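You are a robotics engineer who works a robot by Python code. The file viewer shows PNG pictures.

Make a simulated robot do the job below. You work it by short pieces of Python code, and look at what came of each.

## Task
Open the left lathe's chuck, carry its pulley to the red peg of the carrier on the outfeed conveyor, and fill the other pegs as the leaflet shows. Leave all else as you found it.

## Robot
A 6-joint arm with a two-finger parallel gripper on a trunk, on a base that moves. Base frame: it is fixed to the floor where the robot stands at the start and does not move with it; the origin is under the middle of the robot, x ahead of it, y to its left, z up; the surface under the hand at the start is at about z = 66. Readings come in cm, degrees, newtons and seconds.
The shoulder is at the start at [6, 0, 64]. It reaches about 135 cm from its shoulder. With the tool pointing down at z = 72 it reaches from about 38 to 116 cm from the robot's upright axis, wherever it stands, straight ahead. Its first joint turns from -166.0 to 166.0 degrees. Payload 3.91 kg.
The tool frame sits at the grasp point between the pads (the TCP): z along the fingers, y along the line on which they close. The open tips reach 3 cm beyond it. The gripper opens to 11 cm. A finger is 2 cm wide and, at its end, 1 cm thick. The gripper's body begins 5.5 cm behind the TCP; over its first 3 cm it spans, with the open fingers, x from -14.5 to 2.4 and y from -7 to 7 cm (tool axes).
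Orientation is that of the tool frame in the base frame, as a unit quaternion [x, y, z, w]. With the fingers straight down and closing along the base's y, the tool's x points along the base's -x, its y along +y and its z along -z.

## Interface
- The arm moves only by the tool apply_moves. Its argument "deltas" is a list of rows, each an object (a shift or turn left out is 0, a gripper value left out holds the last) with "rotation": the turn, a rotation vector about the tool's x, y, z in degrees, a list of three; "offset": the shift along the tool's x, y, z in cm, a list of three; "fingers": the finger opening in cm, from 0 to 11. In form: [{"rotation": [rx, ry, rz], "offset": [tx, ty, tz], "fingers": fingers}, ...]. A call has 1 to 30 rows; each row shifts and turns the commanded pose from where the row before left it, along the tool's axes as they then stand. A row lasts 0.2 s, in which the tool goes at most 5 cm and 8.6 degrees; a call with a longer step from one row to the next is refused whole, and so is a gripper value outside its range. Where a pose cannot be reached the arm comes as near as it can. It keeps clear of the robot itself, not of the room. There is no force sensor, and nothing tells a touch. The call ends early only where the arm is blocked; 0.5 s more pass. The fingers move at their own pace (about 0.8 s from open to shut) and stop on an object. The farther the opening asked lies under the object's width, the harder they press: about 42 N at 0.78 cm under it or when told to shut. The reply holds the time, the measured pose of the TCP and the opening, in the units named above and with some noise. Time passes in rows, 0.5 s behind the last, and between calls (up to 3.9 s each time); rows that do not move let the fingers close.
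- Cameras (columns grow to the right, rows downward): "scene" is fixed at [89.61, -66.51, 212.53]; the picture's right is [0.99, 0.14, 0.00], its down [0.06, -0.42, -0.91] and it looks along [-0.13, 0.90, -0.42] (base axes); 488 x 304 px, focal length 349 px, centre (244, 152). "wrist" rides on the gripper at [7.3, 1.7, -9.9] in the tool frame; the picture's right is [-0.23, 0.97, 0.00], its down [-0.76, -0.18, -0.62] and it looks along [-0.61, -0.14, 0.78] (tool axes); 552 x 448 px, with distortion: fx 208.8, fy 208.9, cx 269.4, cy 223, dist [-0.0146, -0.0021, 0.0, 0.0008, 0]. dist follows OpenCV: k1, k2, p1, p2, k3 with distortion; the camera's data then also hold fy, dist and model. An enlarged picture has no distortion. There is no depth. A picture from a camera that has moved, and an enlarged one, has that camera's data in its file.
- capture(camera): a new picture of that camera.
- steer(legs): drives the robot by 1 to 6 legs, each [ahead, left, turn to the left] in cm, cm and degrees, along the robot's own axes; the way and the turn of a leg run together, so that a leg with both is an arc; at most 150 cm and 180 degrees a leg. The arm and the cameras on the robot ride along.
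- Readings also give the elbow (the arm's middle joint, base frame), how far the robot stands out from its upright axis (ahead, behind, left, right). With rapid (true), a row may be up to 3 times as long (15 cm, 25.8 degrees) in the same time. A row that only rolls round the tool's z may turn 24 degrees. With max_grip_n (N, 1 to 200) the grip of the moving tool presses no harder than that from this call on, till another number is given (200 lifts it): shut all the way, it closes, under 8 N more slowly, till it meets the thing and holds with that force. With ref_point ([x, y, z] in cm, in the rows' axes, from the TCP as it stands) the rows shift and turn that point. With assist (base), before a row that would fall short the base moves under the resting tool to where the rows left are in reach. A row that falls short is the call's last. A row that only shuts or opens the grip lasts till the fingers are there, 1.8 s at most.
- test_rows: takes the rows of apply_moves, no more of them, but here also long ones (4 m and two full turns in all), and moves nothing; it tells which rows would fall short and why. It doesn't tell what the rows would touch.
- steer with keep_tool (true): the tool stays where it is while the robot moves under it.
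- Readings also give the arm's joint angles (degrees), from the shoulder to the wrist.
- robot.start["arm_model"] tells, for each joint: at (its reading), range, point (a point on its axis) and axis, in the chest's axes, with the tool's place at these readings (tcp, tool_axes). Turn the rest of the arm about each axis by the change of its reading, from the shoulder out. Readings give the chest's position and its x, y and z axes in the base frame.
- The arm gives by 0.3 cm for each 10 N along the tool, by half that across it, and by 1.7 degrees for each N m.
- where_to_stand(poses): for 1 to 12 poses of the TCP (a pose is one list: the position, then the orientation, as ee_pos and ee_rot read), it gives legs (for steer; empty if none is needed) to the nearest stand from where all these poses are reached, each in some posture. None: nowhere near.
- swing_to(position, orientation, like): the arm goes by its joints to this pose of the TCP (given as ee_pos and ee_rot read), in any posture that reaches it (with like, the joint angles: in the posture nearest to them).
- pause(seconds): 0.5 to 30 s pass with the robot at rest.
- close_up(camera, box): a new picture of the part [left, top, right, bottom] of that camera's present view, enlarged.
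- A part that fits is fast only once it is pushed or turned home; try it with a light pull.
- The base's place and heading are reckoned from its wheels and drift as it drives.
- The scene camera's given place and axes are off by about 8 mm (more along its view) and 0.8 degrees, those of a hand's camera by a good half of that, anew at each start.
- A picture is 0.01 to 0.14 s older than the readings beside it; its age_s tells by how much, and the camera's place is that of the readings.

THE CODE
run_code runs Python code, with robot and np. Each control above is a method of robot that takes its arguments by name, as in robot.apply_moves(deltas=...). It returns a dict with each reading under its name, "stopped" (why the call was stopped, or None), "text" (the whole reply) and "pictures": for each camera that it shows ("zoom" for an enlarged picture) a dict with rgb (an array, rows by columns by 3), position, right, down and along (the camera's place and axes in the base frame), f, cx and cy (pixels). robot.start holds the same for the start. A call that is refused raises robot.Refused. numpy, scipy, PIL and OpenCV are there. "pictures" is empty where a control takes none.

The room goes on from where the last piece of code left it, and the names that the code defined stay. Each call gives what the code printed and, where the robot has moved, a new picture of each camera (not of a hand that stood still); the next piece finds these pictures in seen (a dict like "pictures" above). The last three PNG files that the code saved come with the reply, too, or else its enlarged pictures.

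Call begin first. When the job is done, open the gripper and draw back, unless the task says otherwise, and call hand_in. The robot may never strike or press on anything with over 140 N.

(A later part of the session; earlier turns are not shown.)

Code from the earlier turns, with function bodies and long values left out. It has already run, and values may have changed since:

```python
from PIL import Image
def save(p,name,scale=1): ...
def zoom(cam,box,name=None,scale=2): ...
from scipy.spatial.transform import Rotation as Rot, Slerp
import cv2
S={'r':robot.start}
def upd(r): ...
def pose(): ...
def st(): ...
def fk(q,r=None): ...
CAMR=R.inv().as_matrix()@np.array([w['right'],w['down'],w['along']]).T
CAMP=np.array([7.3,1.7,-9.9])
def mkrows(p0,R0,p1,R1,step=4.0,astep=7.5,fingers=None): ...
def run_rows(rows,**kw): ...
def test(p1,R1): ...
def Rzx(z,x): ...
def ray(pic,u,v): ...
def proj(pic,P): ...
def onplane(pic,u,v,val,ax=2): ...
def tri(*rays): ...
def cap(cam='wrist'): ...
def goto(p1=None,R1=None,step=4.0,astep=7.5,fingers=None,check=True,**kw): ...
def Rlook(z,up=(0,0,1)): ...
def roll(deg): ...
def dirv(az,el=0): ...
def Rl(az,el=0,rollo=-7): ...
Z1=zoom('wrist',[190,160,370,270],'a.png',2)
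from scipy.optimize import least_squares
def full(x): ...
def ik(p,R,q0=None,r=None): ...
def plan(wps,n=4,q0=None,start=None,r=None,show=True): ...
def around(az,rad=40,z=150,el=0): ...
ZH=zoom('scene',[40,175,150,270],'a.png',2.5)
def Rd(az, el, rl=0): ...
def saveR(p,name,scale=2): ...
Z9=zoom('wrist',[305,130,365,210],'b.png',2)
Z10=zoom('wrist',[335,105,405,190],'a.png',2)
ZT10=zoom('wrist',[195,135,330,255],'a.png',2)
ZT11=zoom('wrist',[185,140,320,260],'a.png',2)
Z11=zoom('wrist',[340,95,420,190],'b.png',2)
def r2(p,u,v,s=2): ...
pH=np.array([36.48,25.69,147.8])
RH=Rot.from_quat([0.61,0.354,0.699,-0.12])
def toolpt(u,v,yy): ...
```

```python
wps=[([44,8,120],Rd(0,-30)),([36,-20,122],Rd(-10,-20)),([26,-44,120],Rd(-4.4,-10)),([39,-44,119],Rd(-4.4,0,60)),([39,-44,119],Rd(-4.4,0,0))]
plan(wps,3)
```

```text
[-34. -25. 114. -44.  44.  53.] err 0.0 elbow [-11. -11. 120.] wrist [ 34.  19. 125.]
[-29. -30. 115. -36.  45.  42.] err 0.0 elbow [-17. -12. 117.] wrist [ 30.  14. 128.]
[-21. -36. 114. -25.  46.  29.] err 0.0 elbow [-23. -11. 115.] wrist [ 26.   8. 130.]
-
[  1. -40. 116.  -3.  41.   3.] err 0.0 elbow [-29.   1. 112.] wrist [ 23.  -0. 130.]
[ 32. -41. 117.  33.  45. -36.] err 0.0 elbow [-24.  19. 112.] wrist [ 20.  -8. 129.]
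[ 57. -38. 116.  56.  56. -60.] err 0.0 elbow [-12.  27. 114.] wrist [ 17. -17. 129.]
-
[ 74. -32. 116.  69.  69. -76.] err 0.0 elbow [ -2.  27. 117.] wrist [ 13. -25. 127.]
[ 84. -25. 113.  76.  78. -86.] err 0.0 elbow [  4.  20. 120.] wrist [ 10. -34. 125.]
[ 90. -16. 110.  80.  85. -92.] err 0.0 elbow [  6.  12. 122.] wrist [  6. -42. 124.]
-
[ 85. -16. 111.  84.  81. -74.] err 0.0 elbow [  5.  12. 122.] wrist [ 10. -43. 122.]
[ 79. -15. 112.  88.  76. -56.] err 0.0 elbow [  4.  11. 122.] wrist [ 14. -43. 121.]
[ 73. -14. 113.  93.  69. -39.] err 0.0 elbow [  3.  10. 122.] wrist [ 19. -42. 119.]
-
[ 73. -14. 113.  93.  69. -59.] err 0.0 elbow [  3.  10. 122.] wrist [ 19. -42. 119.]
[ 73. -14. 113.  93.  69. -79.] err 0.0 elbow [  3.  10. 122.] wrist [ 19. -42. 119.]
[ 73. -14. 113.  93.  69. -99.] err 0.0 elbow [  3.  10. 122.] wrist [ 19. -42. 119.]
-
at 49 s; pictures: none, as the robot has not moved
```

```python
print('estop',tri(r2(Z1,203,368),r2(robot.start['pictures']['wrist'],1,1,1)) if 0 else onplane(Z1,101,184,38.5,0))
wps=[([44,8,120],Rd(0,-30)),([31,-12,122],Rd(-15,-30)),([24,-30,122],Rd(-20,-20)),([25,-44,121],Rd(-4.4,-12))]
plan(wps,2)
```

```text
estop [ 38.5  -25.91 135.03]
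[-32. -28. 114. -40.  45.  48.] err 0.0 elbow [-14. -12. 119.] wrist [ 32.  16. 126.]
[-21. -36. 114. -25.  46.  29.] err 0.0 elbow [-23. -11. 115.] wrist [ 26.   8. 130.]
-
[ -1. -43. 115.  -9.  48.  10.] err 0.0 elbow [-31.  -0. 111.] wrist [ 20.   0. 131.]
[ 44. -45. 115.  30.  57. -32.] err 0.0 elbow [-22.  27. 109.] wrist [ 14.  -7. 132.]
-
[ 76. -41. 116.  55.  70. -61.] err 0.0 elbow [ -3.  35. 112.] wrist [ 10. -15. 131.]
[ 90. -34. 115.  66.  75. -74.] err 0.0 elbow [  6.  30. 115.] wrist [  6. -23. 129.]
-
[ 91. -25. 112.  73.  80. -83.] err 0.0 elbow [  6.  21. 119.] wrist [  5. -33. 127.]
[ 91. -16. 108.  78.  87. -91.] err 0.0 elbow [  6.  12. 122.] wrist [  5. -42. 125.]
-
at 49 s; pictures: none, as the robot has not moved
```

```python
for w in wps: goto(*w)
st(); P1=cap(); saveR(P1,'a.png')
```

```text
t 57.9 pos [24.95, -44.18, 120.76] rot [0.032, 0.774, -0.026, 0.631] w 11.01 
 q [91.7, -16.5, 0.0, 108.3, 78.5, 86.6, -91.3] base [-0.11, -0.08, -0.0] elbow [6.19, 12.39, 122.33] out [30.5, 30.5, 30.5, 51.2] stopped None
at 58 s; pictures: scene, wrist, a.png
```

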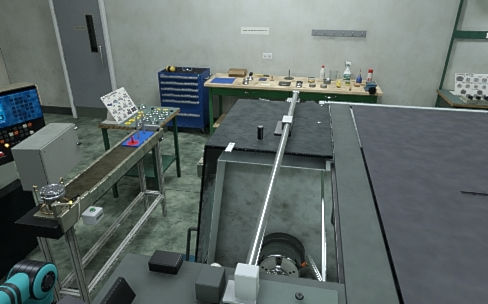

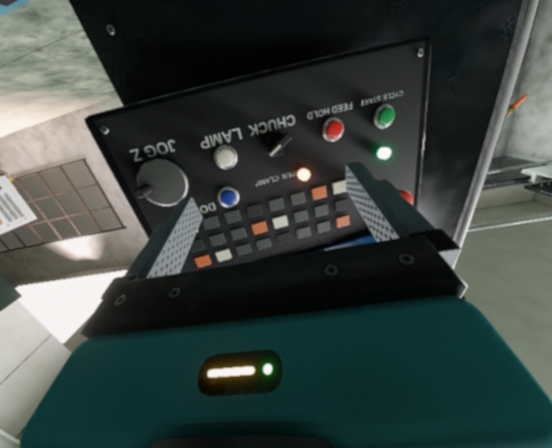

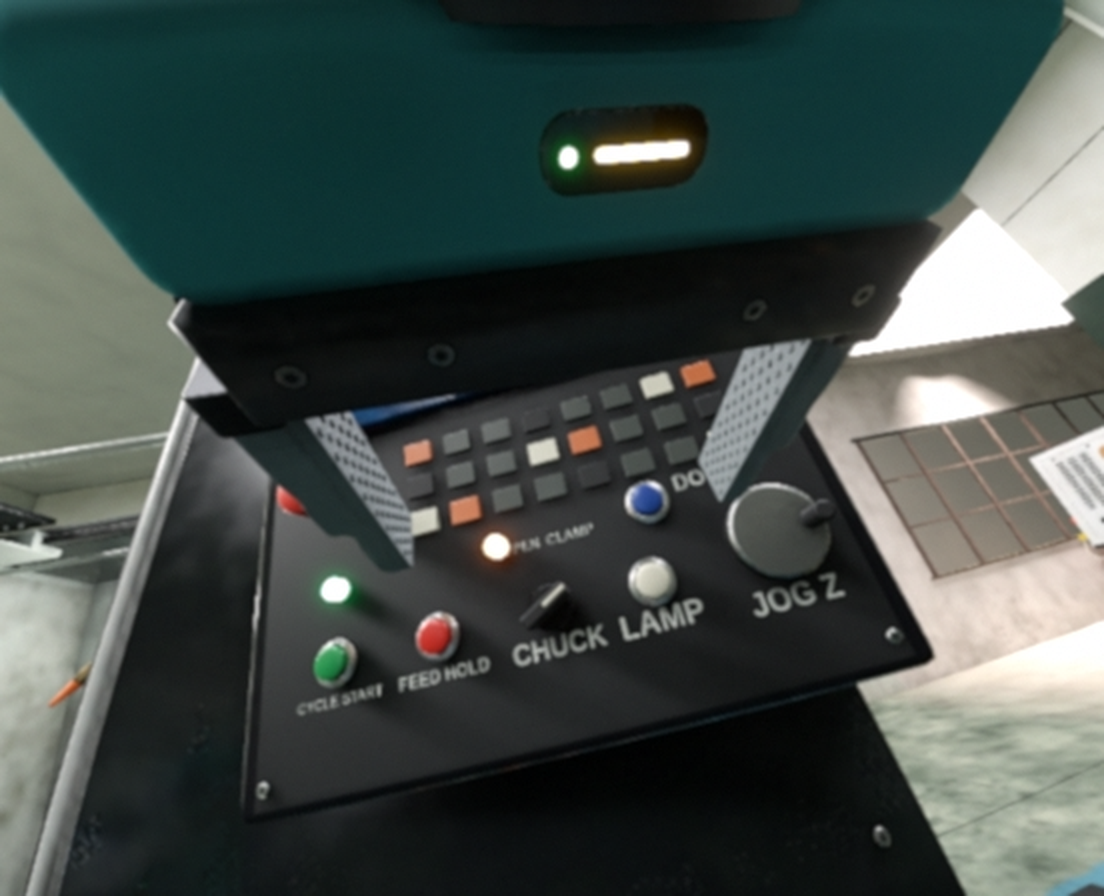

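```python
for i in range(5):
    r=upd(robot.pause(seconds=0.5)); c=cap()
    f=fk(r['joint angles'])
    print(r['ee_pos'],r['ee_rot'],r['joint angles'],'fk',f[0],'| cam',np.round(c['position'],3).tolist(),np.round(c['along'],4).tolist())
print(r['text']); print(robot.capture(camera='wrist')['text'])
PZ1=zoom('wrist',[200,90,400,230],'a.png',2)
```

```text
[24.96, -44.19, 120.75] [0.032, 0.775, -0.025, 0.631] [91.7, -16.4, 0.0, 108.3, 78.4, 86.7, -91.2] fk [ 24.67 -44.14 120.75] | cam [13.95, -41.52, 115.63] [0.8749, -0.2149, 0.434]
[24.96, -44.19, 120.75] [0.032, 0.775, -0.025, 0.631] [91.7, -16.4, 0.0, 108.3, 78.4, 86.6, -91.2] fk [ 24.67 -44.18 120.75] | cam [13.96, -41.65, 115.8] [0.8747, -0.2146, 0.4345]
[24.96, -44.19, 120.75] [0.032, 0.775, -0.025, 0.631] [91.7, -16.4, 0.0, 108.3, 78.4, 86.6, -91.2] fk [ 24.67 -44.18 120.75] | cam [13.96, -41.65, 115.8] [0.8747, -0.2146, 0.4345]
[24.96, -44.19, 120.75] [0.032, 0.775, -0.025, 0.631] [91.7, -16.4, 0.0, 108.3, 78.4, 86.6, -91.2] fk [ 24.67 -44.17 120.75] | cam [13.96, -41.65, 115.8] [0.8747, -0.2146, 0.4345]
[24.96, -44.19, 120.74] [0.032, 0.775, -0.025, 0.631] [91.7, -16.4, 0.0, 108.3, 78.4, 86.6, -91.2] fk [ 24.67 -44.17 120.75] | cam [13.96, -41.65, 115.8] [0.8747, -0.2146, 0.4345]
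t: 60.5
ee_pos: [24.96, -44.19, 120.74]
ee_rot: [0.032, 0.775, -0.025, 0.631]
width: 11.01
joint angles: [91.7, -16.4, 0.0, 108.3, 78.4, 86.6, -91.2]
elbow: [6.53, 12.29, 122.12]
robot x, y, heading: [-0.11, -0.08, -0.0]
stands out: [30.5, 30.5, 30.5, 51.2]
chest position: [6.08, 0.05, 63.87]
chest axes: [[1.0, 0.0, -0.001], [0.0, 1.0, 0.0007], [0.001, -0.0007, 1.0]]
taken
at 60 s; pictures: scene, wrist, a.png
```

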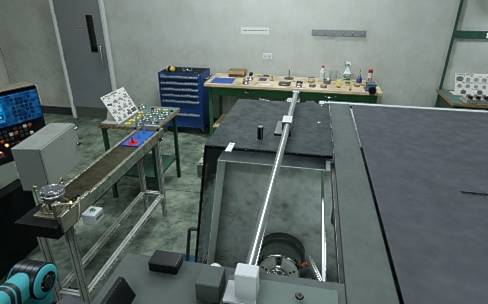

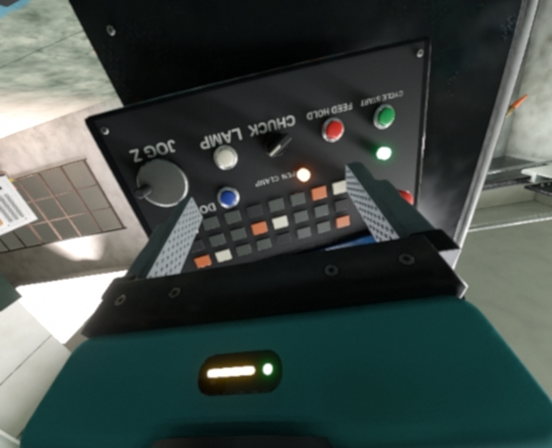

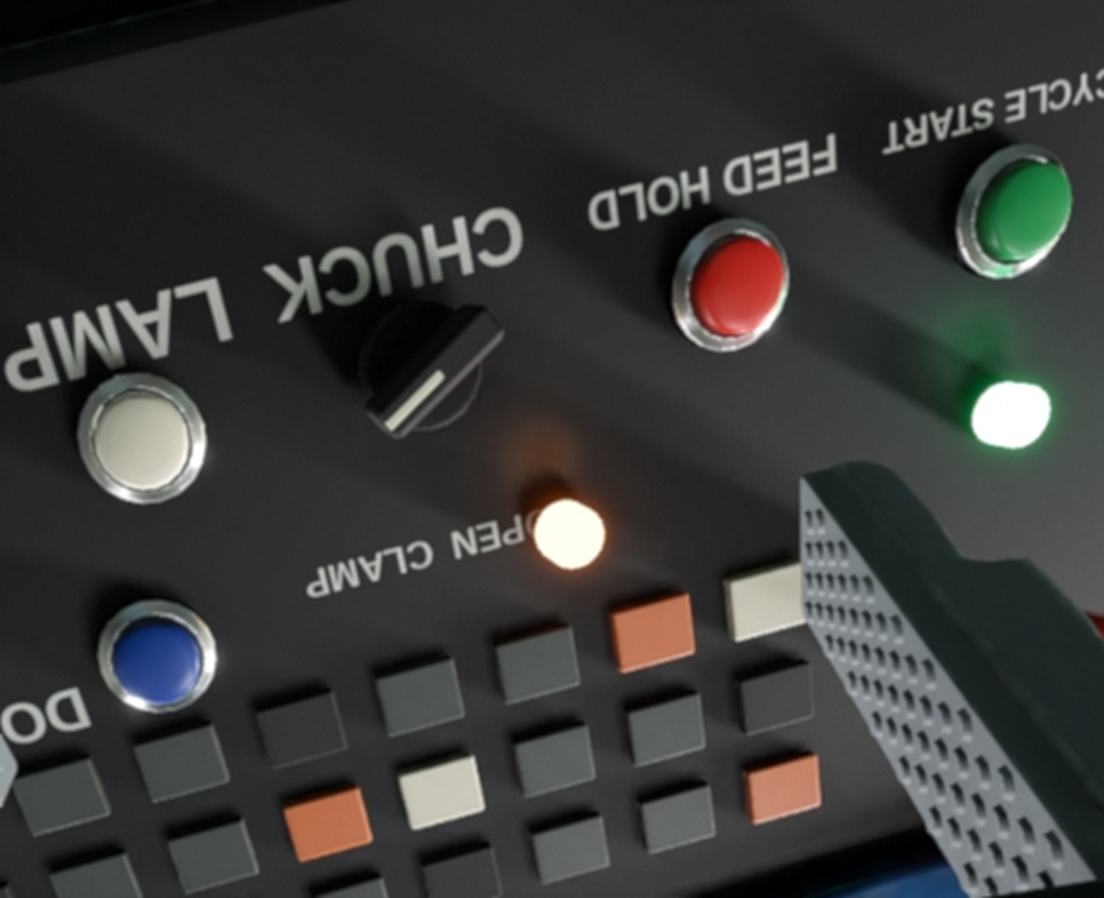

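```python
def shot(box=None):
    r=S['r']
    p=robot.close_up(camera='wrist',box=[int(round(b)) for b in box])['pictures']['zoom'] if box is not None else cap()
    p=dict(p); p['ee']=np.array(r['ee_pos'],float); p['eR']=Rot.from_quat(r['ee_rot']); p['q']=r['joint angles']; p['base']=r['robot x, y, heading']
    return p
def boxaround(P,half):
    c=cap(); u,v=proj(c,P)[0]; hw,hh=half,half*448/552
    u=np.clip(u,hw,552-hw); v=np.clip(v,hh,448-hh)
    return [u-hw,v-hh,u+hw,v+hh]
KN=np.array([42,-44.3,120.])
views=[([25,-44,121],Rd(-4.4,-12)),([27,-36,121],Rd(-30,-15,0)),([27,-53,121],Rd(22,-15,0)),([28,-44,126],Rd(-5,-35,10)),([28,-44,117],Rd(-5,0,40)),([28,-43,119],Rd(5,-8,80)),([27,-44,118],Rd(5,3,125)),([28,-46,119],Rd(5,5,165)),([24,-42,121],Rd(0,-5,100)),([29,-45,120],Rd(-8,-8,45))]
plan(views,1)
```

```text
[ 91. -16. 108.  78.  87. -91.] err 0.0 elbow [  6.  12. 122.] wrist [  5. -42. 125.]
-
[ 81. -32. 117.  67.  55. -72.] err 0.0 elbow [  2.  27. 117.] wrist [ 10. -26. 126.]
-
[ 87.   1.  90.  74. 108. -97.] err 0.0 elbow [  6.  -6. 123.] wrist [  9. -60. 126.]
-
[ 83. -14.  93.  53.  87. -64.] err 0.0 elbow [  5.  10. 123.] wrist [ 11. -43. 138.]
-
[ 88. -17. 117.  91.  83. -60.] err 0.0 elbow [  5.  12. 122.] wrist [  8. -42. 117.]
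-
[ 88. -14. 110.  82.  92. -16.] err 0.0 elbow [  6.  10. 123.] wrist [  8. -45. 122.]
-
[ 89. -13. 114.  92.  95.  24.] err 0.0 elbow [  6.   9. 123.] wrist [  7. -46. 117.]
-
[ 88. -11. 112.  94.  94.  64.] err 0.0 elbow [  6.   7. 123.] wrist [  8. -48. 117.]
-
[ 93. -17. 111.  85.  93.   6.] err 0.0 elbow [  7.  13. 122.] wrist [  4. -42. 123.]
-
[ 86. -17. 111.  83.  78. -47.] err 0.0 elbow [  5.  13. 122.] wrist [  9. -42. 123.]
-
at 60 s; pictures: none, as the robot has not moved
```

```python
views[1]=([25,-36,121],views[1][1]); views[2]=([23,-52,121],views[2][1])
CAL=[]
for w in views:
    goto(*w); upd(robot.pause(seconds=0.5))
    CAL.append((shot(),shot(boxaround(KN,110))))
st()
def mosaic(pics,name,cols=4,scale=0.6):
    ims=[cv2.resize(p['rgb'] if isinstance(p,dict) else p,None,fx=scale,fy=scale,interpolation=cv2.INTER_AREA if scale<1 else cv2.INTER_CUBIC) for p in pics]
    while len(ims)%cols: ims.append(np.zeros_like(ims[0]))
    Image.fromarray(np.vstack([np.hstack(ims[i:i+cols]) for i in range(0,len(ims),cols)])).save(name)
mosaic([c[1] for c in CAL],'a.png',4,0.7)
for a,b in CAL:
    Rc=np.array([a['right'],a['down'],a['along']]).T
    print(a['eR'].inv().apply(a['position']-a['ee']),np.degrees((Rot.from_matrix(a['eR'].inv().as_matrix()@Rc)*Rot.from_matrix(CAMR).inv()).as_rotvec()), b['position']-a['position'], b['along']-a['along'])
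```

```text
t 85.3 pos [29.03, -45.06, 119.96] rot [0.336, 0.676, 0.209, 0.621] w 11.01 
 q [86.2, -16.8, 0.0, 110.7, 82.7, 77.9, -47.4] base [-0.11, -0.08, -0.0] elbow [5.25, 12.16, 122.16] out [33.3, 30.5, 30.5, 53.5] stopped None
[  7.21   1.75 -10.11] [ 0.   -0.15 -0.09] [0. 0. 0.] [0. 0. 0.]
[  7.09   1.69 -10.05] [0.1  0.02 0.02] [0. 0. 0.] [0. 0. 0.]
[  7.25   1.85 -10.13] [ 0.1  -0.26  0.06] [0. 0. 0.] [0. 0. 0.]
[  7.3    1.88 -10.04] [ 0.02 -0.04 -0.16] [0. 0. 0.] [0. 0. 0.]
[ 7.23  1.71 -9.95] [ 0.1  -0.21 -0.12] [0. 0. 0.] [0. 0. 0.]
[ 7.41  1.75 -9.89] [-0.06 -0.26 -0.03] [0. 0. 0.] [0. 0. 0.]
[ 7.3   1.95 -9.86] [-0.05 -0.27 -0.02] [0. 0. 0.] [0. 0. 0.]
[ 7.38  1.7  -9.89] [-0.12 -0.03 -0.07] [0. 0. 0.] [0. 0. 0.]
[  7.32   1.66 -10.  ] [ 0.08 -0.12  0.23] [0. 0. 0.] [0. 0. 0.]
[ 7.29  1.8  -9.93] [ 0.03 -0.1  -0.04] [0. 0. 0.] [0. 0. 0.]
at 85 s; pictures: scene, wrist, a.png
```

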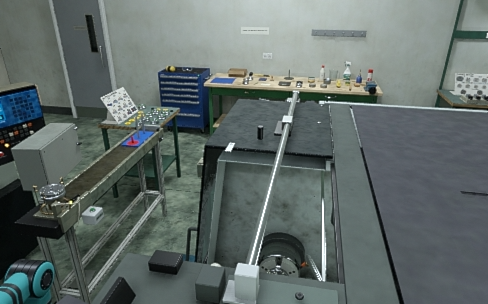

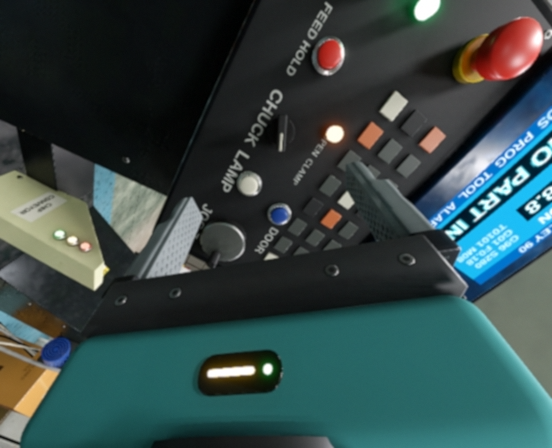

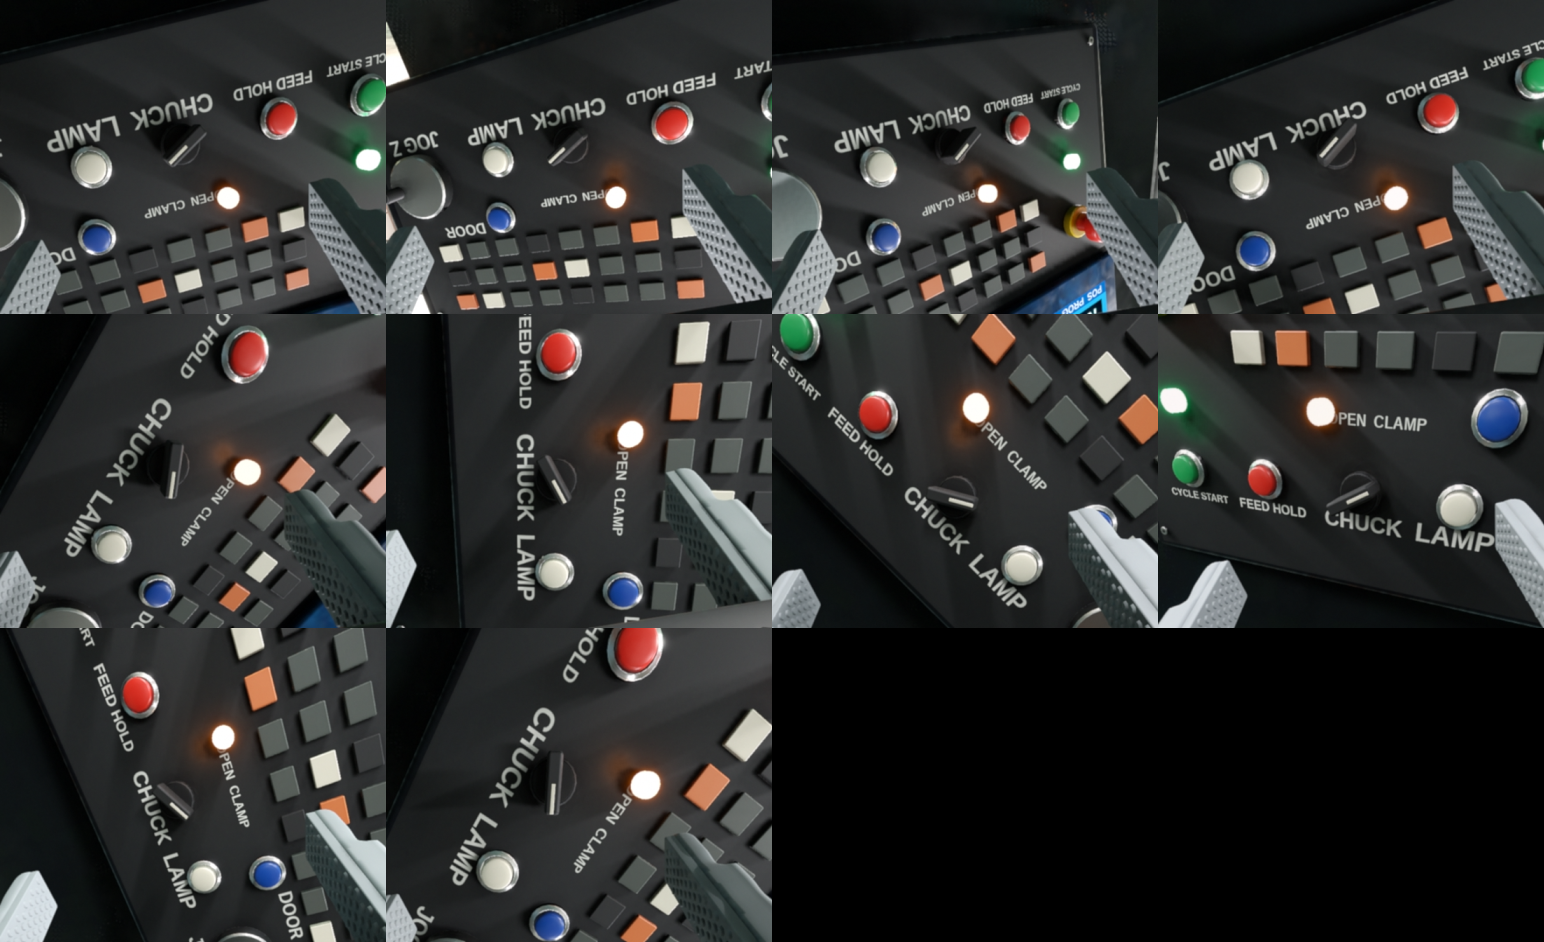

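```python
def warp(pic,O,ux,uy,w,h,s):
    X,Y=np.meshgrid((np.arange(int(w*s))+.5)/s-w/2,(np.arange(int(h*s))+.5)/s-h/2)
    P=O+X.reshape(-1,1)*ux+Y.reshape(-1,1)*uy
    uv=proj(pic,P).astype(np.float32).reshape(X.shape+(2,))
    return cv2.remap(pic['rgb'],uv[...,0],uv[...,1],cv2.INTER_CUBIC,borderValue=0),uv
# rough plane from button centres
def blob(pic,col):
    im=pic['rgb'].astype(float); r,g,b=im[...,0],im[...,1],im[...,2]
    m={'blue':(b>110)&(b>1.8*r)&(b>1.5*g),'red':(r>120)&(r>2.6*g)&(r>2.6*b)}[col]
    n,l,s,c=cv2.connectedComponentsWithStats(m.astype(np.uint8)); return [(tuple(c[i]),s[i,4]) for i in range(1,n) if s[i,4]>150]
Zs=[c[1] for c in CAL]
def m2(i,u,v): return ray(Zs[i],(u-386*(i%4))/0.7,(v-314*(i//4))/0.7)
b=tri(m2(0,96,237),m2(1,498,219),m2(2,884,237),m2(3,1254,250),m2(4,158,592),m2(5,623,592))
rd=tri(m2(0,281,118),m2(1,672,123),m2(2,1019,127),m2(3,1438,111),m2(4,246,353),m2(5,557,353))
lp=tri(m2(0,92,167),m2(1,496,159),m2(2,879,167),m2(3,1247,176),m2(4,111,545),m2(5,554,572))
print(b,rd,lp)
nrm=np.cross(rd[0]-lp[0],b[0]-lp[0]); nrm/=np.linalg.norm(nrm); print(nrm)
```

```text
(array([ 40.05, -52.82, 123.87]), [0.08, 0.25, 0.11, 0.04, 0.13, 0.28]) (array([ 44.58, -37.51, 118.66]), [0.18, 0.15, 0.17, 0.13, 0.2, 0.32]) (array([ 40.43, -51.55, 118.63]), [0.2, 0.12, 0.18, 0.12, 0.13, 0.25])
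[ 0.96 -0.28  0.  ]
at 85 s; pictures: none, as the robot has not moved
```

```python
ux=np.array([-0.285,-0.958,0]); uy=np.array([0,0,-1.]); O=(rd[0]+lp[0])/2+nrm*0.9+[0,0,2]
s=30; WP=[warp(z,O,ux,uy,34,20,s) for z in Zs]
G=[cv2.cvtColor(w[0],cv2.COLOR_RGB2GRAY) for w in WP]
obs=[]; npt=0
for ref in (0,5):
    m=np.zeros_like(G[0]); m[int(s*13.2):int(s*17),:]=255; m[int(s*6.2):int(s*8.2),int(s*16):int(s*21)]=255
    cs=cv2.goodFeaturesToTrack(G[ref],40,0.05,18,mask=m)[:,0]
    for cx,cy in cs.astype(int):
        h=16; T=G[ref][cy-h:cy+h+1,cx-h:cx+h+1]
        if T.shape!=(2*h+1,2*h+1) or T.min()==0: continue
        o=[]
        for i,g in enumerate(G):
            R_=22; A=g[max(cy-h-R_,0):cy+h+R_+1,max(cx-h-R_,0):cx+h+R_+1]
            if A.shape!=(2*(h+R_)+1,)*2: continue
            M=cv2.matchTemplate(A,T,cv2.TM_CCOEFF_NORMED); _,mx,_,(x,y)=cv2.minMaxLoc(M)
            if mx<0.9 or not(0<x<2*R_ and 0<y<2*R_): continue
            dx=.5*(M[y,x-1]-M[y,x+1])/(M[y,x-1]-2*mx+M[y,x+1]); dy=.5*(M[y-1,x]-M[y+1,x])/(M[y-1,x]-2*mx+M[y+1,x])
            X,Y=cx+x-R_+dx,cy+y-R_+dy
            P=O+((X+.5)/s-17)*ux+((Y+.5)/s-10)*uy; o.append((i,*proj(Zs[i],P)[0]))
        if len(o)>=6: obs+= [(npt,)+t for t in o]; npt+=1
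obs=np.array(obs); print(npt,len(obs),np.bincount(obs[:,1].astype(int)))
def camR(p): return np.array([p['right'],p['down'],p['along']]).T
def corrected(p,x,mode):
    q=dict(p)
    if mode=='cam':
        Rc=camR(p); q['position']=p['position']+Rc@x[:3]; Rc=Rc@Rot.from_rotvec(np.radians(x[3:6])).as_matrix()
    else:
        Rc=p['eR'].as_matrix()@CAMR; q['position']=p['ee']+p['eR'].apply(CAMP)+Rc@x[:3]; Rc=Rc@Rot.from_rotvec(np.radians(x[3:6])).as_matrix()
    q['right'],q['down'],q['along']=Rc.T; return q
pi=obs[:,0].astype(int); ci=obs[:,1].astype(int)
P0=np.array([tri(*[ray(Zs[int(o[1])],o[2],o[3]) for o in obs[pi==k]])[0] for k in range(npt)])
RES={}
for mode in('cam','ee'):
    def f(x):
        P=x[6:].reshape(-1,3); out=np.zeros((len(obs),2))
        for i,z in enumerate(Zs):
            m=ci==i; out[m]=proj(corrected(z,x,mode),P[pi[m]])-obs[m,2:]
        return out.ravel()
    x0=np.r_[np.zeros(6),P0.ravel()]
    sol=least_squares(f,x0,loss='soft_l1',f_scale=1.5); RES[mode]=sol
    print(mode,'before',np.sqrt(np.mean(f(x0)**2)),'after',np.sqrt(np.mean(sol.fun**2)),np.median(abs(sol.fun)),sol.x[:6], 'tool',CAMR@sol.x[:3])
mosaic([w[0] for w in WP[:4]],'a.png',2,0.7)
```

```text
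73 689 [73 73 72 70 60 69 73 71 71 57]
cam before 2.865017547141953 after 1.132983471932364 0.512044489581271 [ 0.1   0.64 -0.8   1.02  0.18 -0.46] tool [-0.03  0.1  -1.02]
ee before 3.62427118081692 after 1.3108332538228622 0.6826202633225762 [ 0.17  0.13 -0.74  0.06  0.23 -0.69] tool [ 0.31  0.25 -0.66]
at 85 s; pictures: a.png
```

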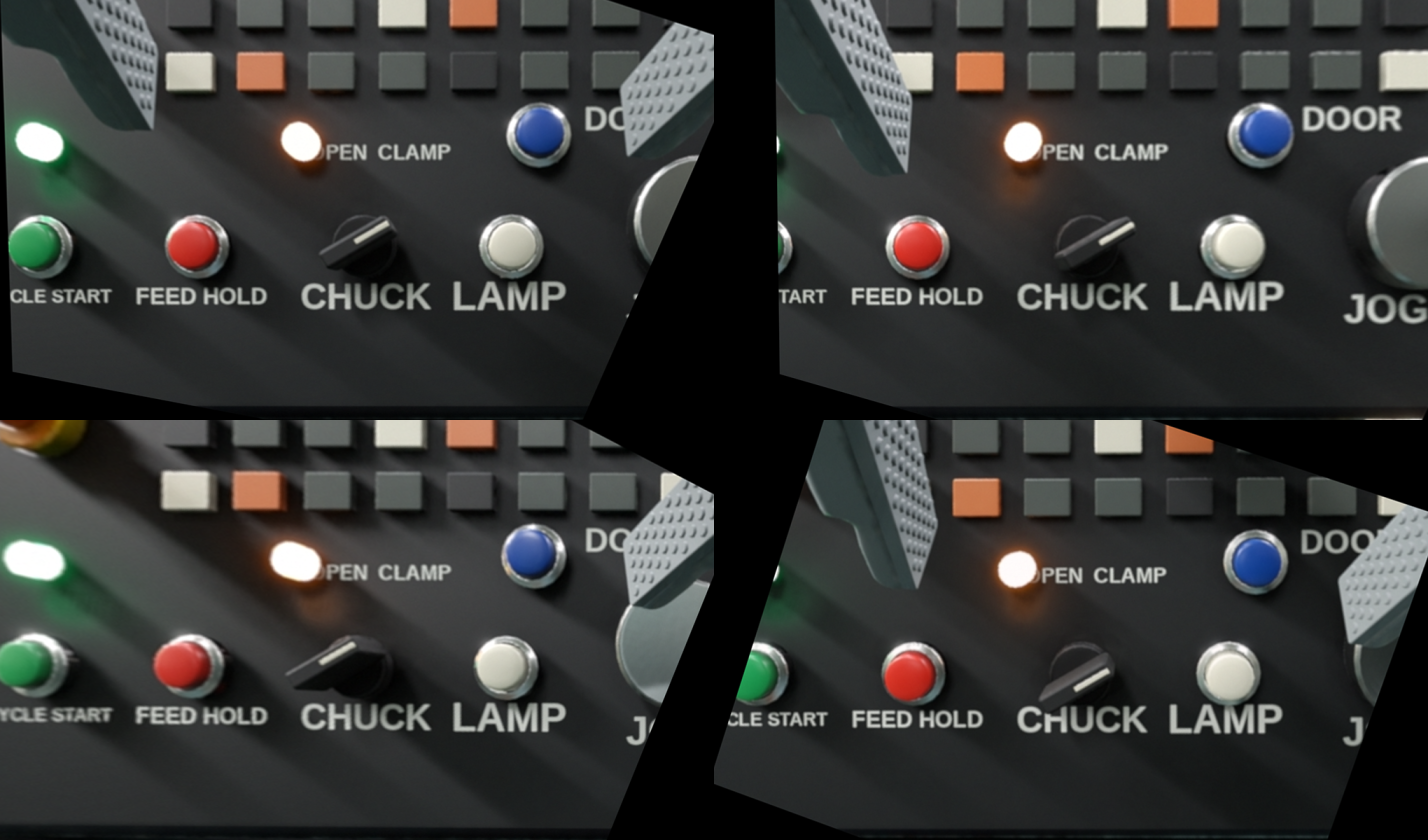

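```python
goto([22,-44,121],Rd(-4.4,-50,0))
FA=shot([165,185,225,235]); FB=shot([330,150,390,200])
def toolcam(p,x=np.zeros(6)):
    q=dict(p); q['position']=CAMP+CAMR@x[:3]; Rc=CAMR@Rot.from_rotvec(np.radians(x[3:6])).as_matrix(); q['right'],q['down'],q['along']=Rc.T; return q
def mark(p,uvs,col=(255,0,0),sc=2):
    im=cv2.resize(p['rgb'] if isinstance(p,dict) else p,None,fx=sc,fy=sc,interpolation=cv2.INTER_CUBIC)
    for u,v in uvs: cv2.circle(im,(int((u+.5)*sc),int((v+.5)*sc)),3,col,-1)
    return im
tips=lambda w:np.array([[1,-w/2,3],[-1,-w/2,3],[1,w/2,3],[-1,w/2,3]])
Image.fromarray(mark(FA,proj(toolcam(FA),tips(11.01)))).save('a.png');Image.fromarray(mark(FB,proj(toolcam(FB),tips(11.01)))).save('b.png'); st()
```

```text
t 87.6 pos [22.07, -44.08, 121.01] rot [0.039, 0.939, -0.012, 0.342] w 11.01 
 q [86.4, -14.2, 0.0, 94.1, 39.7, 92.7, -77.1] base [-0.11, -0.08, -0.0] elbow [5.22, 10.14, 122.59] out [30.5, 30.5, 30.5, 51.1] stopped None
at 88 s; pictures: scene, wrist, a.png, b.png
```

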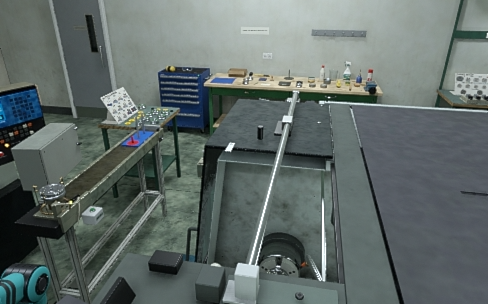

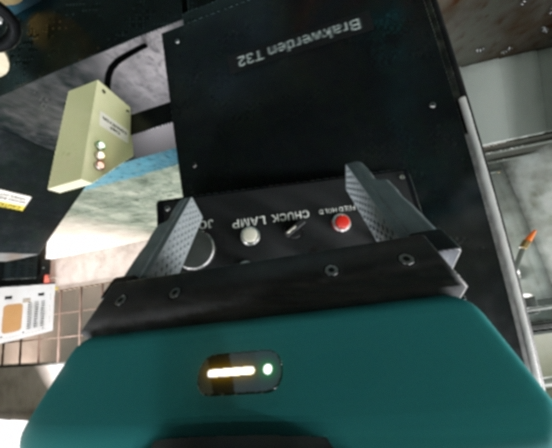

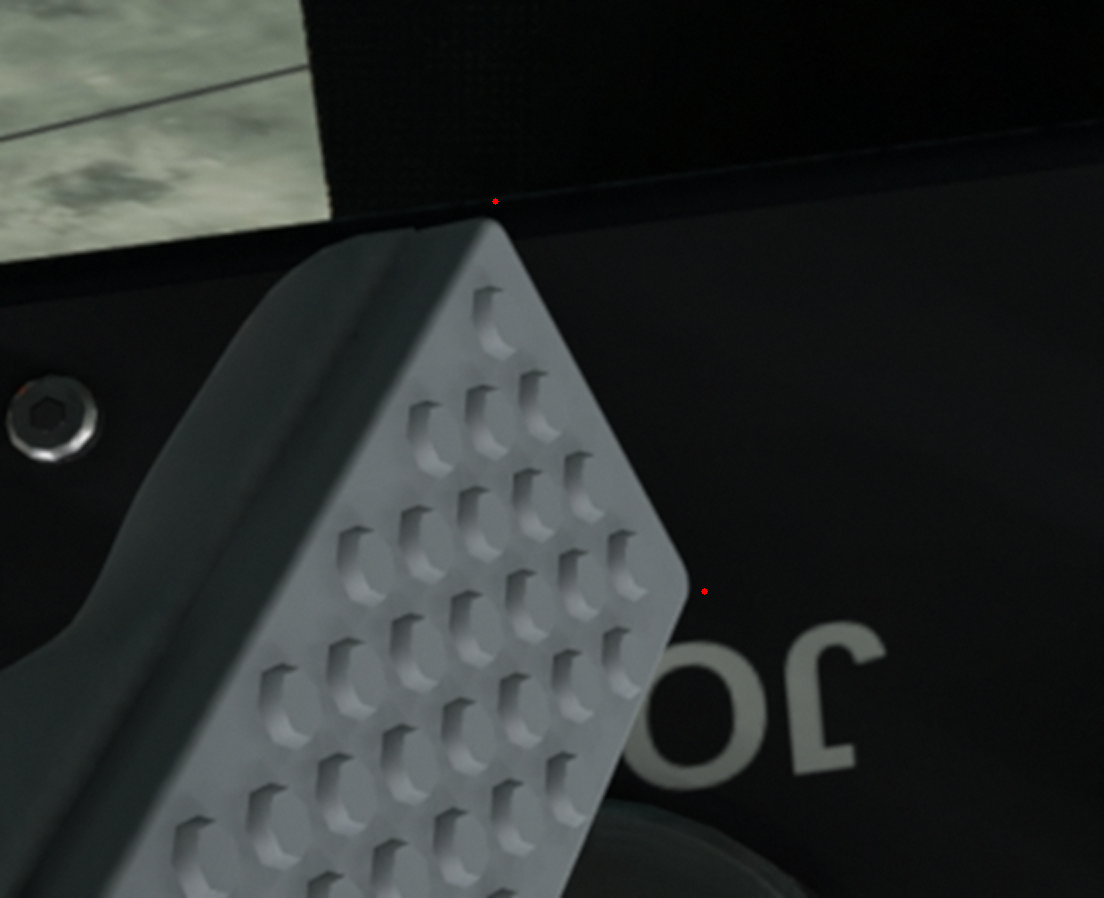

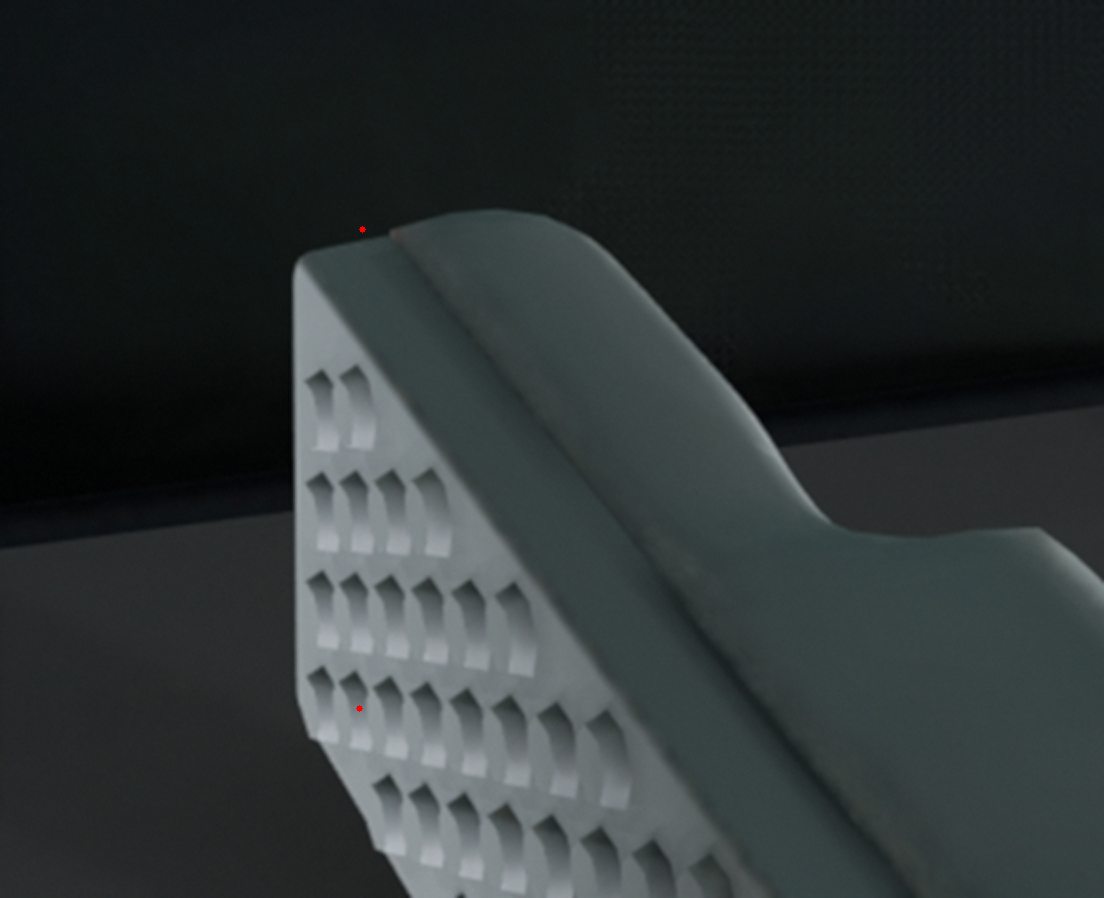

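```python
allp=[c[0] for c in CAL]+[FA]
CAMP=np.mean([a['eR'].inv().apply(a['position']-a['ee']) for a in allp],0)
CAMR=Rot.from_matrix([a['eR'].inv().as_matrix()@camR(a) for a in allp]).mean().as_matrix(); print(CAMP)
h2=lambda u,v,s=2:np.array([(u+.5)/s-.5,(v+.5)/s-.5])
FO=[(FA,tips(11.01)[0],h2(490,211)),(FA,tips(11.01)[1],h2(694,585)),(FB,tips(11.01)[2],h2(294,256)),(FB,tips(11.01)[3],h2(296,708))]
from scipy.sparse import lil_matrix
for mode in('cam','ee'):
    nv=len(Zs)
    def f(x):
        D=x[8:8+6*nv].reshape(nv,6); P=x[8+6*nv:].reshape(-1,3); out=np.zeros((len(obs),2))
        for i,z in enumerate(Zs):
            m=ci==i; out[m]=proj(corrected(z,x[:6]+D[i],mode),P[pi[m]])-obs[m,2:]
        fo=np.concatenate([(proj(toolcam(p,x),T*[1+x[6],1,1]+[0,0,x[7]])[0]-uv)/3 for p,T,uv in FO])
        return np.r_[out.ravel()/1.0,fo,x[:6]/0.45,x[6]/0.04,x[7]/0.05,(D/np.array([.06,.06,.06,.1,.1,.1])).ravel()]
    x0=np.r_[np.zeros(8+6*nv),P0.ravel()]
    sol=least_squares(f,x0,loss='soft_l1',f_scale=2); RES[mode]=sol
    D=sol.x[8:8+6*nv].reshape(nv,6)
    cov=np.linalg.inv(sol.jac.T@sol.jac)
    print(mode,'cost',sol.cost,'rms',np.sqrt(np.mean(sol.fun[:2*len(obs)]**2)),'x',sol.x[:8],'sd',np.sqrt(np.diag(cov)[:6]),'\n tool',CAMP+CAMR@sol.x[:3],'D sd',D.std(0),'fing',sol.fun[2*len(obs):2*len(obs)+8]*3)
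```

```text
[ 7.28  1.76 -9.99]
cam cost 64.40094240879702 rms 0.4943977258162949 x [ 0.05  0.02 -0.26  0.3   0.06  0.07 -0.02 -0.03] sd [0.03 0.05 0.05 0.1  0.1  0.11] 
 tool [  7.41   1.84 -10.21] D sd [0.03 0.04 0.05 0.05 0.07 0.06] fing [ 0.29  0.69 -1.23  0.15 -1.86 -1.84 -1.23  0.36]
ee cost 59.12366542257563 rms 0.4874852158912045 x [ 0.03  0.02 -0.23  0.36  0.11  0.04 -0.03 -0.  ] sd [0.03 0.04 0.05 0.1  0.1  0.11] 
 tool [  7.4    1.82 -10.18] D sd [0.05 0.03 0.04 0.04 0.06 0.03] fing [ 0.61  0.4  -1.18  0.08 -0.66 -1.29 -0.3   0.91]
at 88 s; pictures: none, as the robot has not moved
```

```python
XC=(RES['cam'].x[:6]+RES['ee'].x[:6])/2
def fix(p):
    if p.get('fixed'): return p
    a=corrected(p,XC,'cam'); b=corrected(p,XC,'ee'); q=dict(p)
    q['position']=(a['position']+b['position'])/2
    q['right'],q['down'],q['along']=Rot.from_matrix([camR(a),camR(b)]).mean().as_matrix().T; q['fixed']=True
    return q
shot0=shot
def shot(box=None): return fix(shot0(box))
Zf=[fix(z) for z in Zs]
Pp=np.array([tri(*[ray(Zf[int(o[1])],o[2],o[3]) for o in obs[pi==k]])[0] for k in range(npt)])
c=Pp.mean(0); U,Sg,Vt=np.linalg.svd(Pp-c); n=Vt[2]*np.sign(Vt[2][0]); print(c,n,Sg/np.sqrt(npt),np.degrees(np.arctan2(n[1],n[0])))
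# white mark centroid and direction in each view
rays=[];ends=[]
for z in Zf:
    u,v=proj(z,[41.2,-44.9,119.1])[0]; g=z['rgb'].astype(float).mean(2); m=np.zeros(g.shape,np.uint8); cv2.circle(m,(int(u),int(v)),26,1,-1)
    n_,l,s_,cc=cv2.connectedComponentsWithStats(((g>110)&(m>0)).astype(np.uint8)); i=1+np.argmin(np.linalg.norm(cc[1:]-[u,v],axis=1)+1000*(s_[1:,4]<40))
    rays.append(ray(z,*cc[i]))
print(tri(*rays))
PN=np.array([n[0],n[1],0]); PN/=np.linalg.norm(PN); PX=np.cross(PN,[0,0,1]); 
M=tri(*rays)[0]; print('height of mark over panel',(c-M)@PN)
Oc=M.copy()
mosaic([warp(z,Oc,PX,np.array([0,0,-1.]),8,8,50)[0] for z in Zf],'a.png',4,1)
```

```text
[ 43.36 -44.71 117.6 ] [ 0.96 -0.29 -0.  ] [6.32 2.81 0.04] -16.580304761513606
(array([ 40.29, -44.91, 118.94]), [0.07, 0.04, 0.04, 0.14, 0.06, 0.04, 0.06, 0.08, 0.04, 0.09])
height of mark over panel 2.887223385536806
at 88 s; pictures: a.png
```

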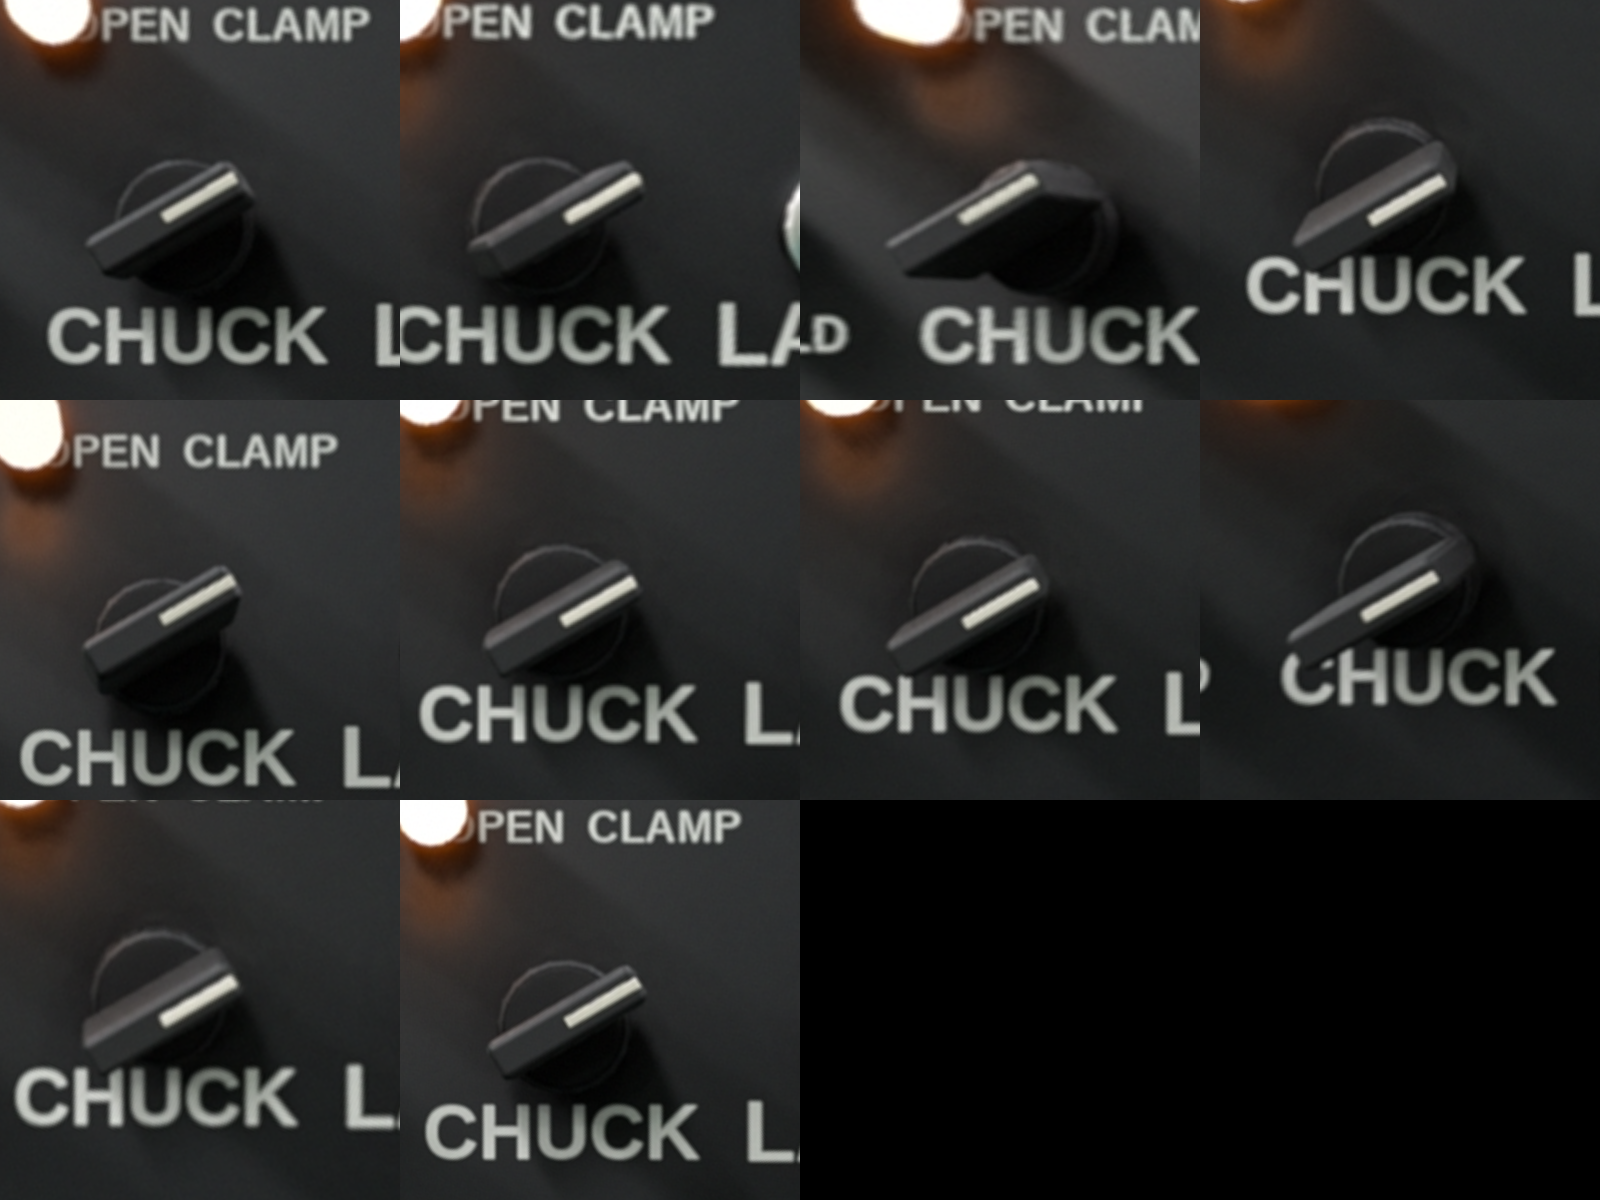

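```python
KC=M-0.70*PX-[0,0,0.4]; AZ=np.degrees(np.arctan2(PN[1],PN[0])); print(KC,AZ)
def err(p1,R1):
    p,R=pose(); return np.array(p1)-p,np.degrees((R1*R.inv()).as_rotvec())
def fine(p1,R1,tol=0.07,atol=0.3,n=3,**kw):
    goto(p1,R1,**kw)
    for i in range(n):
        e,a=err(p1,R1)
        if np.linalg.norm(e)<tol and np.linalg.norm(a)<atol: break
        if S['r']['stopped'] or np.linalg.norm(e)>1: break
        goto(p1,R1,check=False)
    e,a=err(p1,R1); print('err',e,a,'w',S['r']['width'])
goto(KC-PN*12,Rd(AZ,0,60),fingers=3.5)
fine(KC-PN*4.5,Rd(AZ,0,60),step=2); st()
z=shot([200,110,360,250]); Image.fromarray(mark(z,proj(z,[KC]))).save('a.png')
```

```text
[ 40.49 -44.23 118.54] -16.580304761513606
err [-0.06  0.02  0.07] [-0.41  0.08  0.14] w 3.42
t 94.8 pos [36.24, -42.97, 118.47] rot [0.441, 0.553, 0.263, 0.656] w 3.42 
 q [74.3, -20.4, 0.0, 117.9, 94.8, 57.9, -38.6] base [-0.11, -0.08, -0.0] elbow [1.62, 15.49, 121.37] out [39.7, 30.5, 30.5, 51.3] stopped None
at 95 s; pictures: scene, wrist, a.png
```

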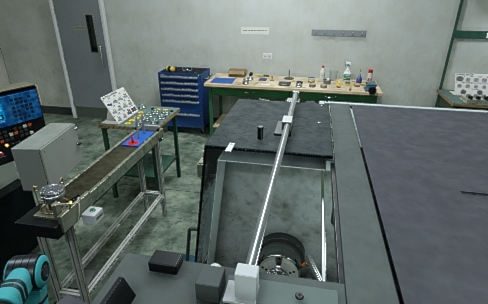

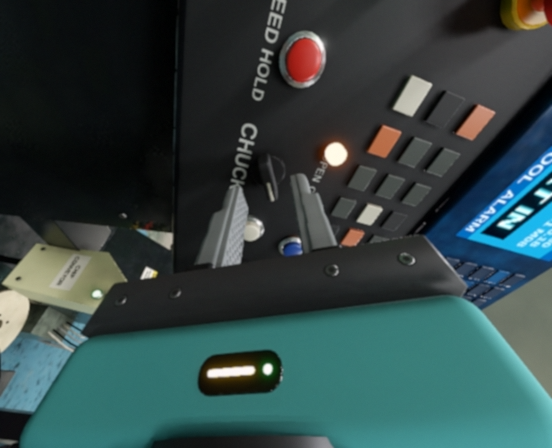

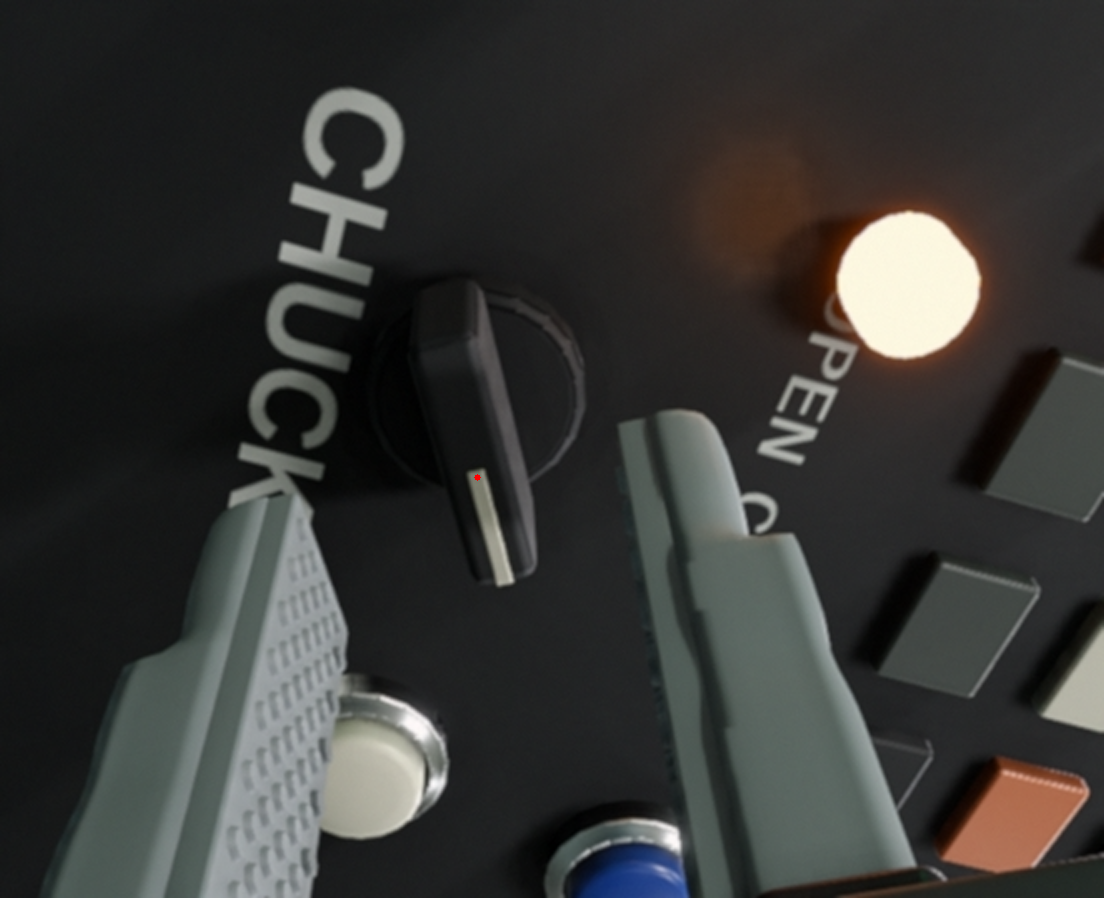

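```python
CB=zoom('scene',[250,240,310,285])
fine(KC-PN*1.4,Rd(AZ,0,60),step=1)
upd(robot.apply_moves(deltas=[{'fingers':0}],max_grip_n=20)); st()
K1=shot([200,110,360,250])
upd(robot.apply_moves(deltas=[{'rotation':[0,0,-5]}]*12)); st(); print(err(KC-PN*1.4,Rd(AZ,0,0)))
upd(robot.pause(seconds=1.5))
K2=shot([200,110,360,250]); CA2=zoom('scene',[250,240,310,285])
mosaic([K1,K2],'a.png',2,1.3); mosaic([CB,CA2],'b.png',2,1.5)
```

```text
err [ 0.02  0.01 -0.03] [-0.49  0.34  0.2 ] w 3.42
t 100.1 pos [39.1, -43.79, 118.53] rot [0.439, 0.554, 0.261, 0.658] w 0.9 
 q [70.5, -18.7, 0.0, 116.7, 95.9, 54.1, -39.9] base [-0.11, -0.08, -0.0] elbow [0.96, 13.91, 121.5] out [42.5, 30.5, 30.5, 52.1] stopped None
t 103.1 pos [39.11, -43.79, 118.52] rot [0.105, 0.699, -0.102, 0.7] w 0.91 
 q [70.5, -18.7, 0.0, 116.8, 96.1, 54.2, -99.8] base [-0.11, -0.08, -0.0] elbow [0.96, 13.91, 121.5] out [42.5, 30.5, 30.5, 47.6] stopped None
(array([ 0.04, -0.04,  0.02]), array([-0.23,  0.12,  0.25]))
at 105 s; pictures: scene, wrist, a.png, b.png
```

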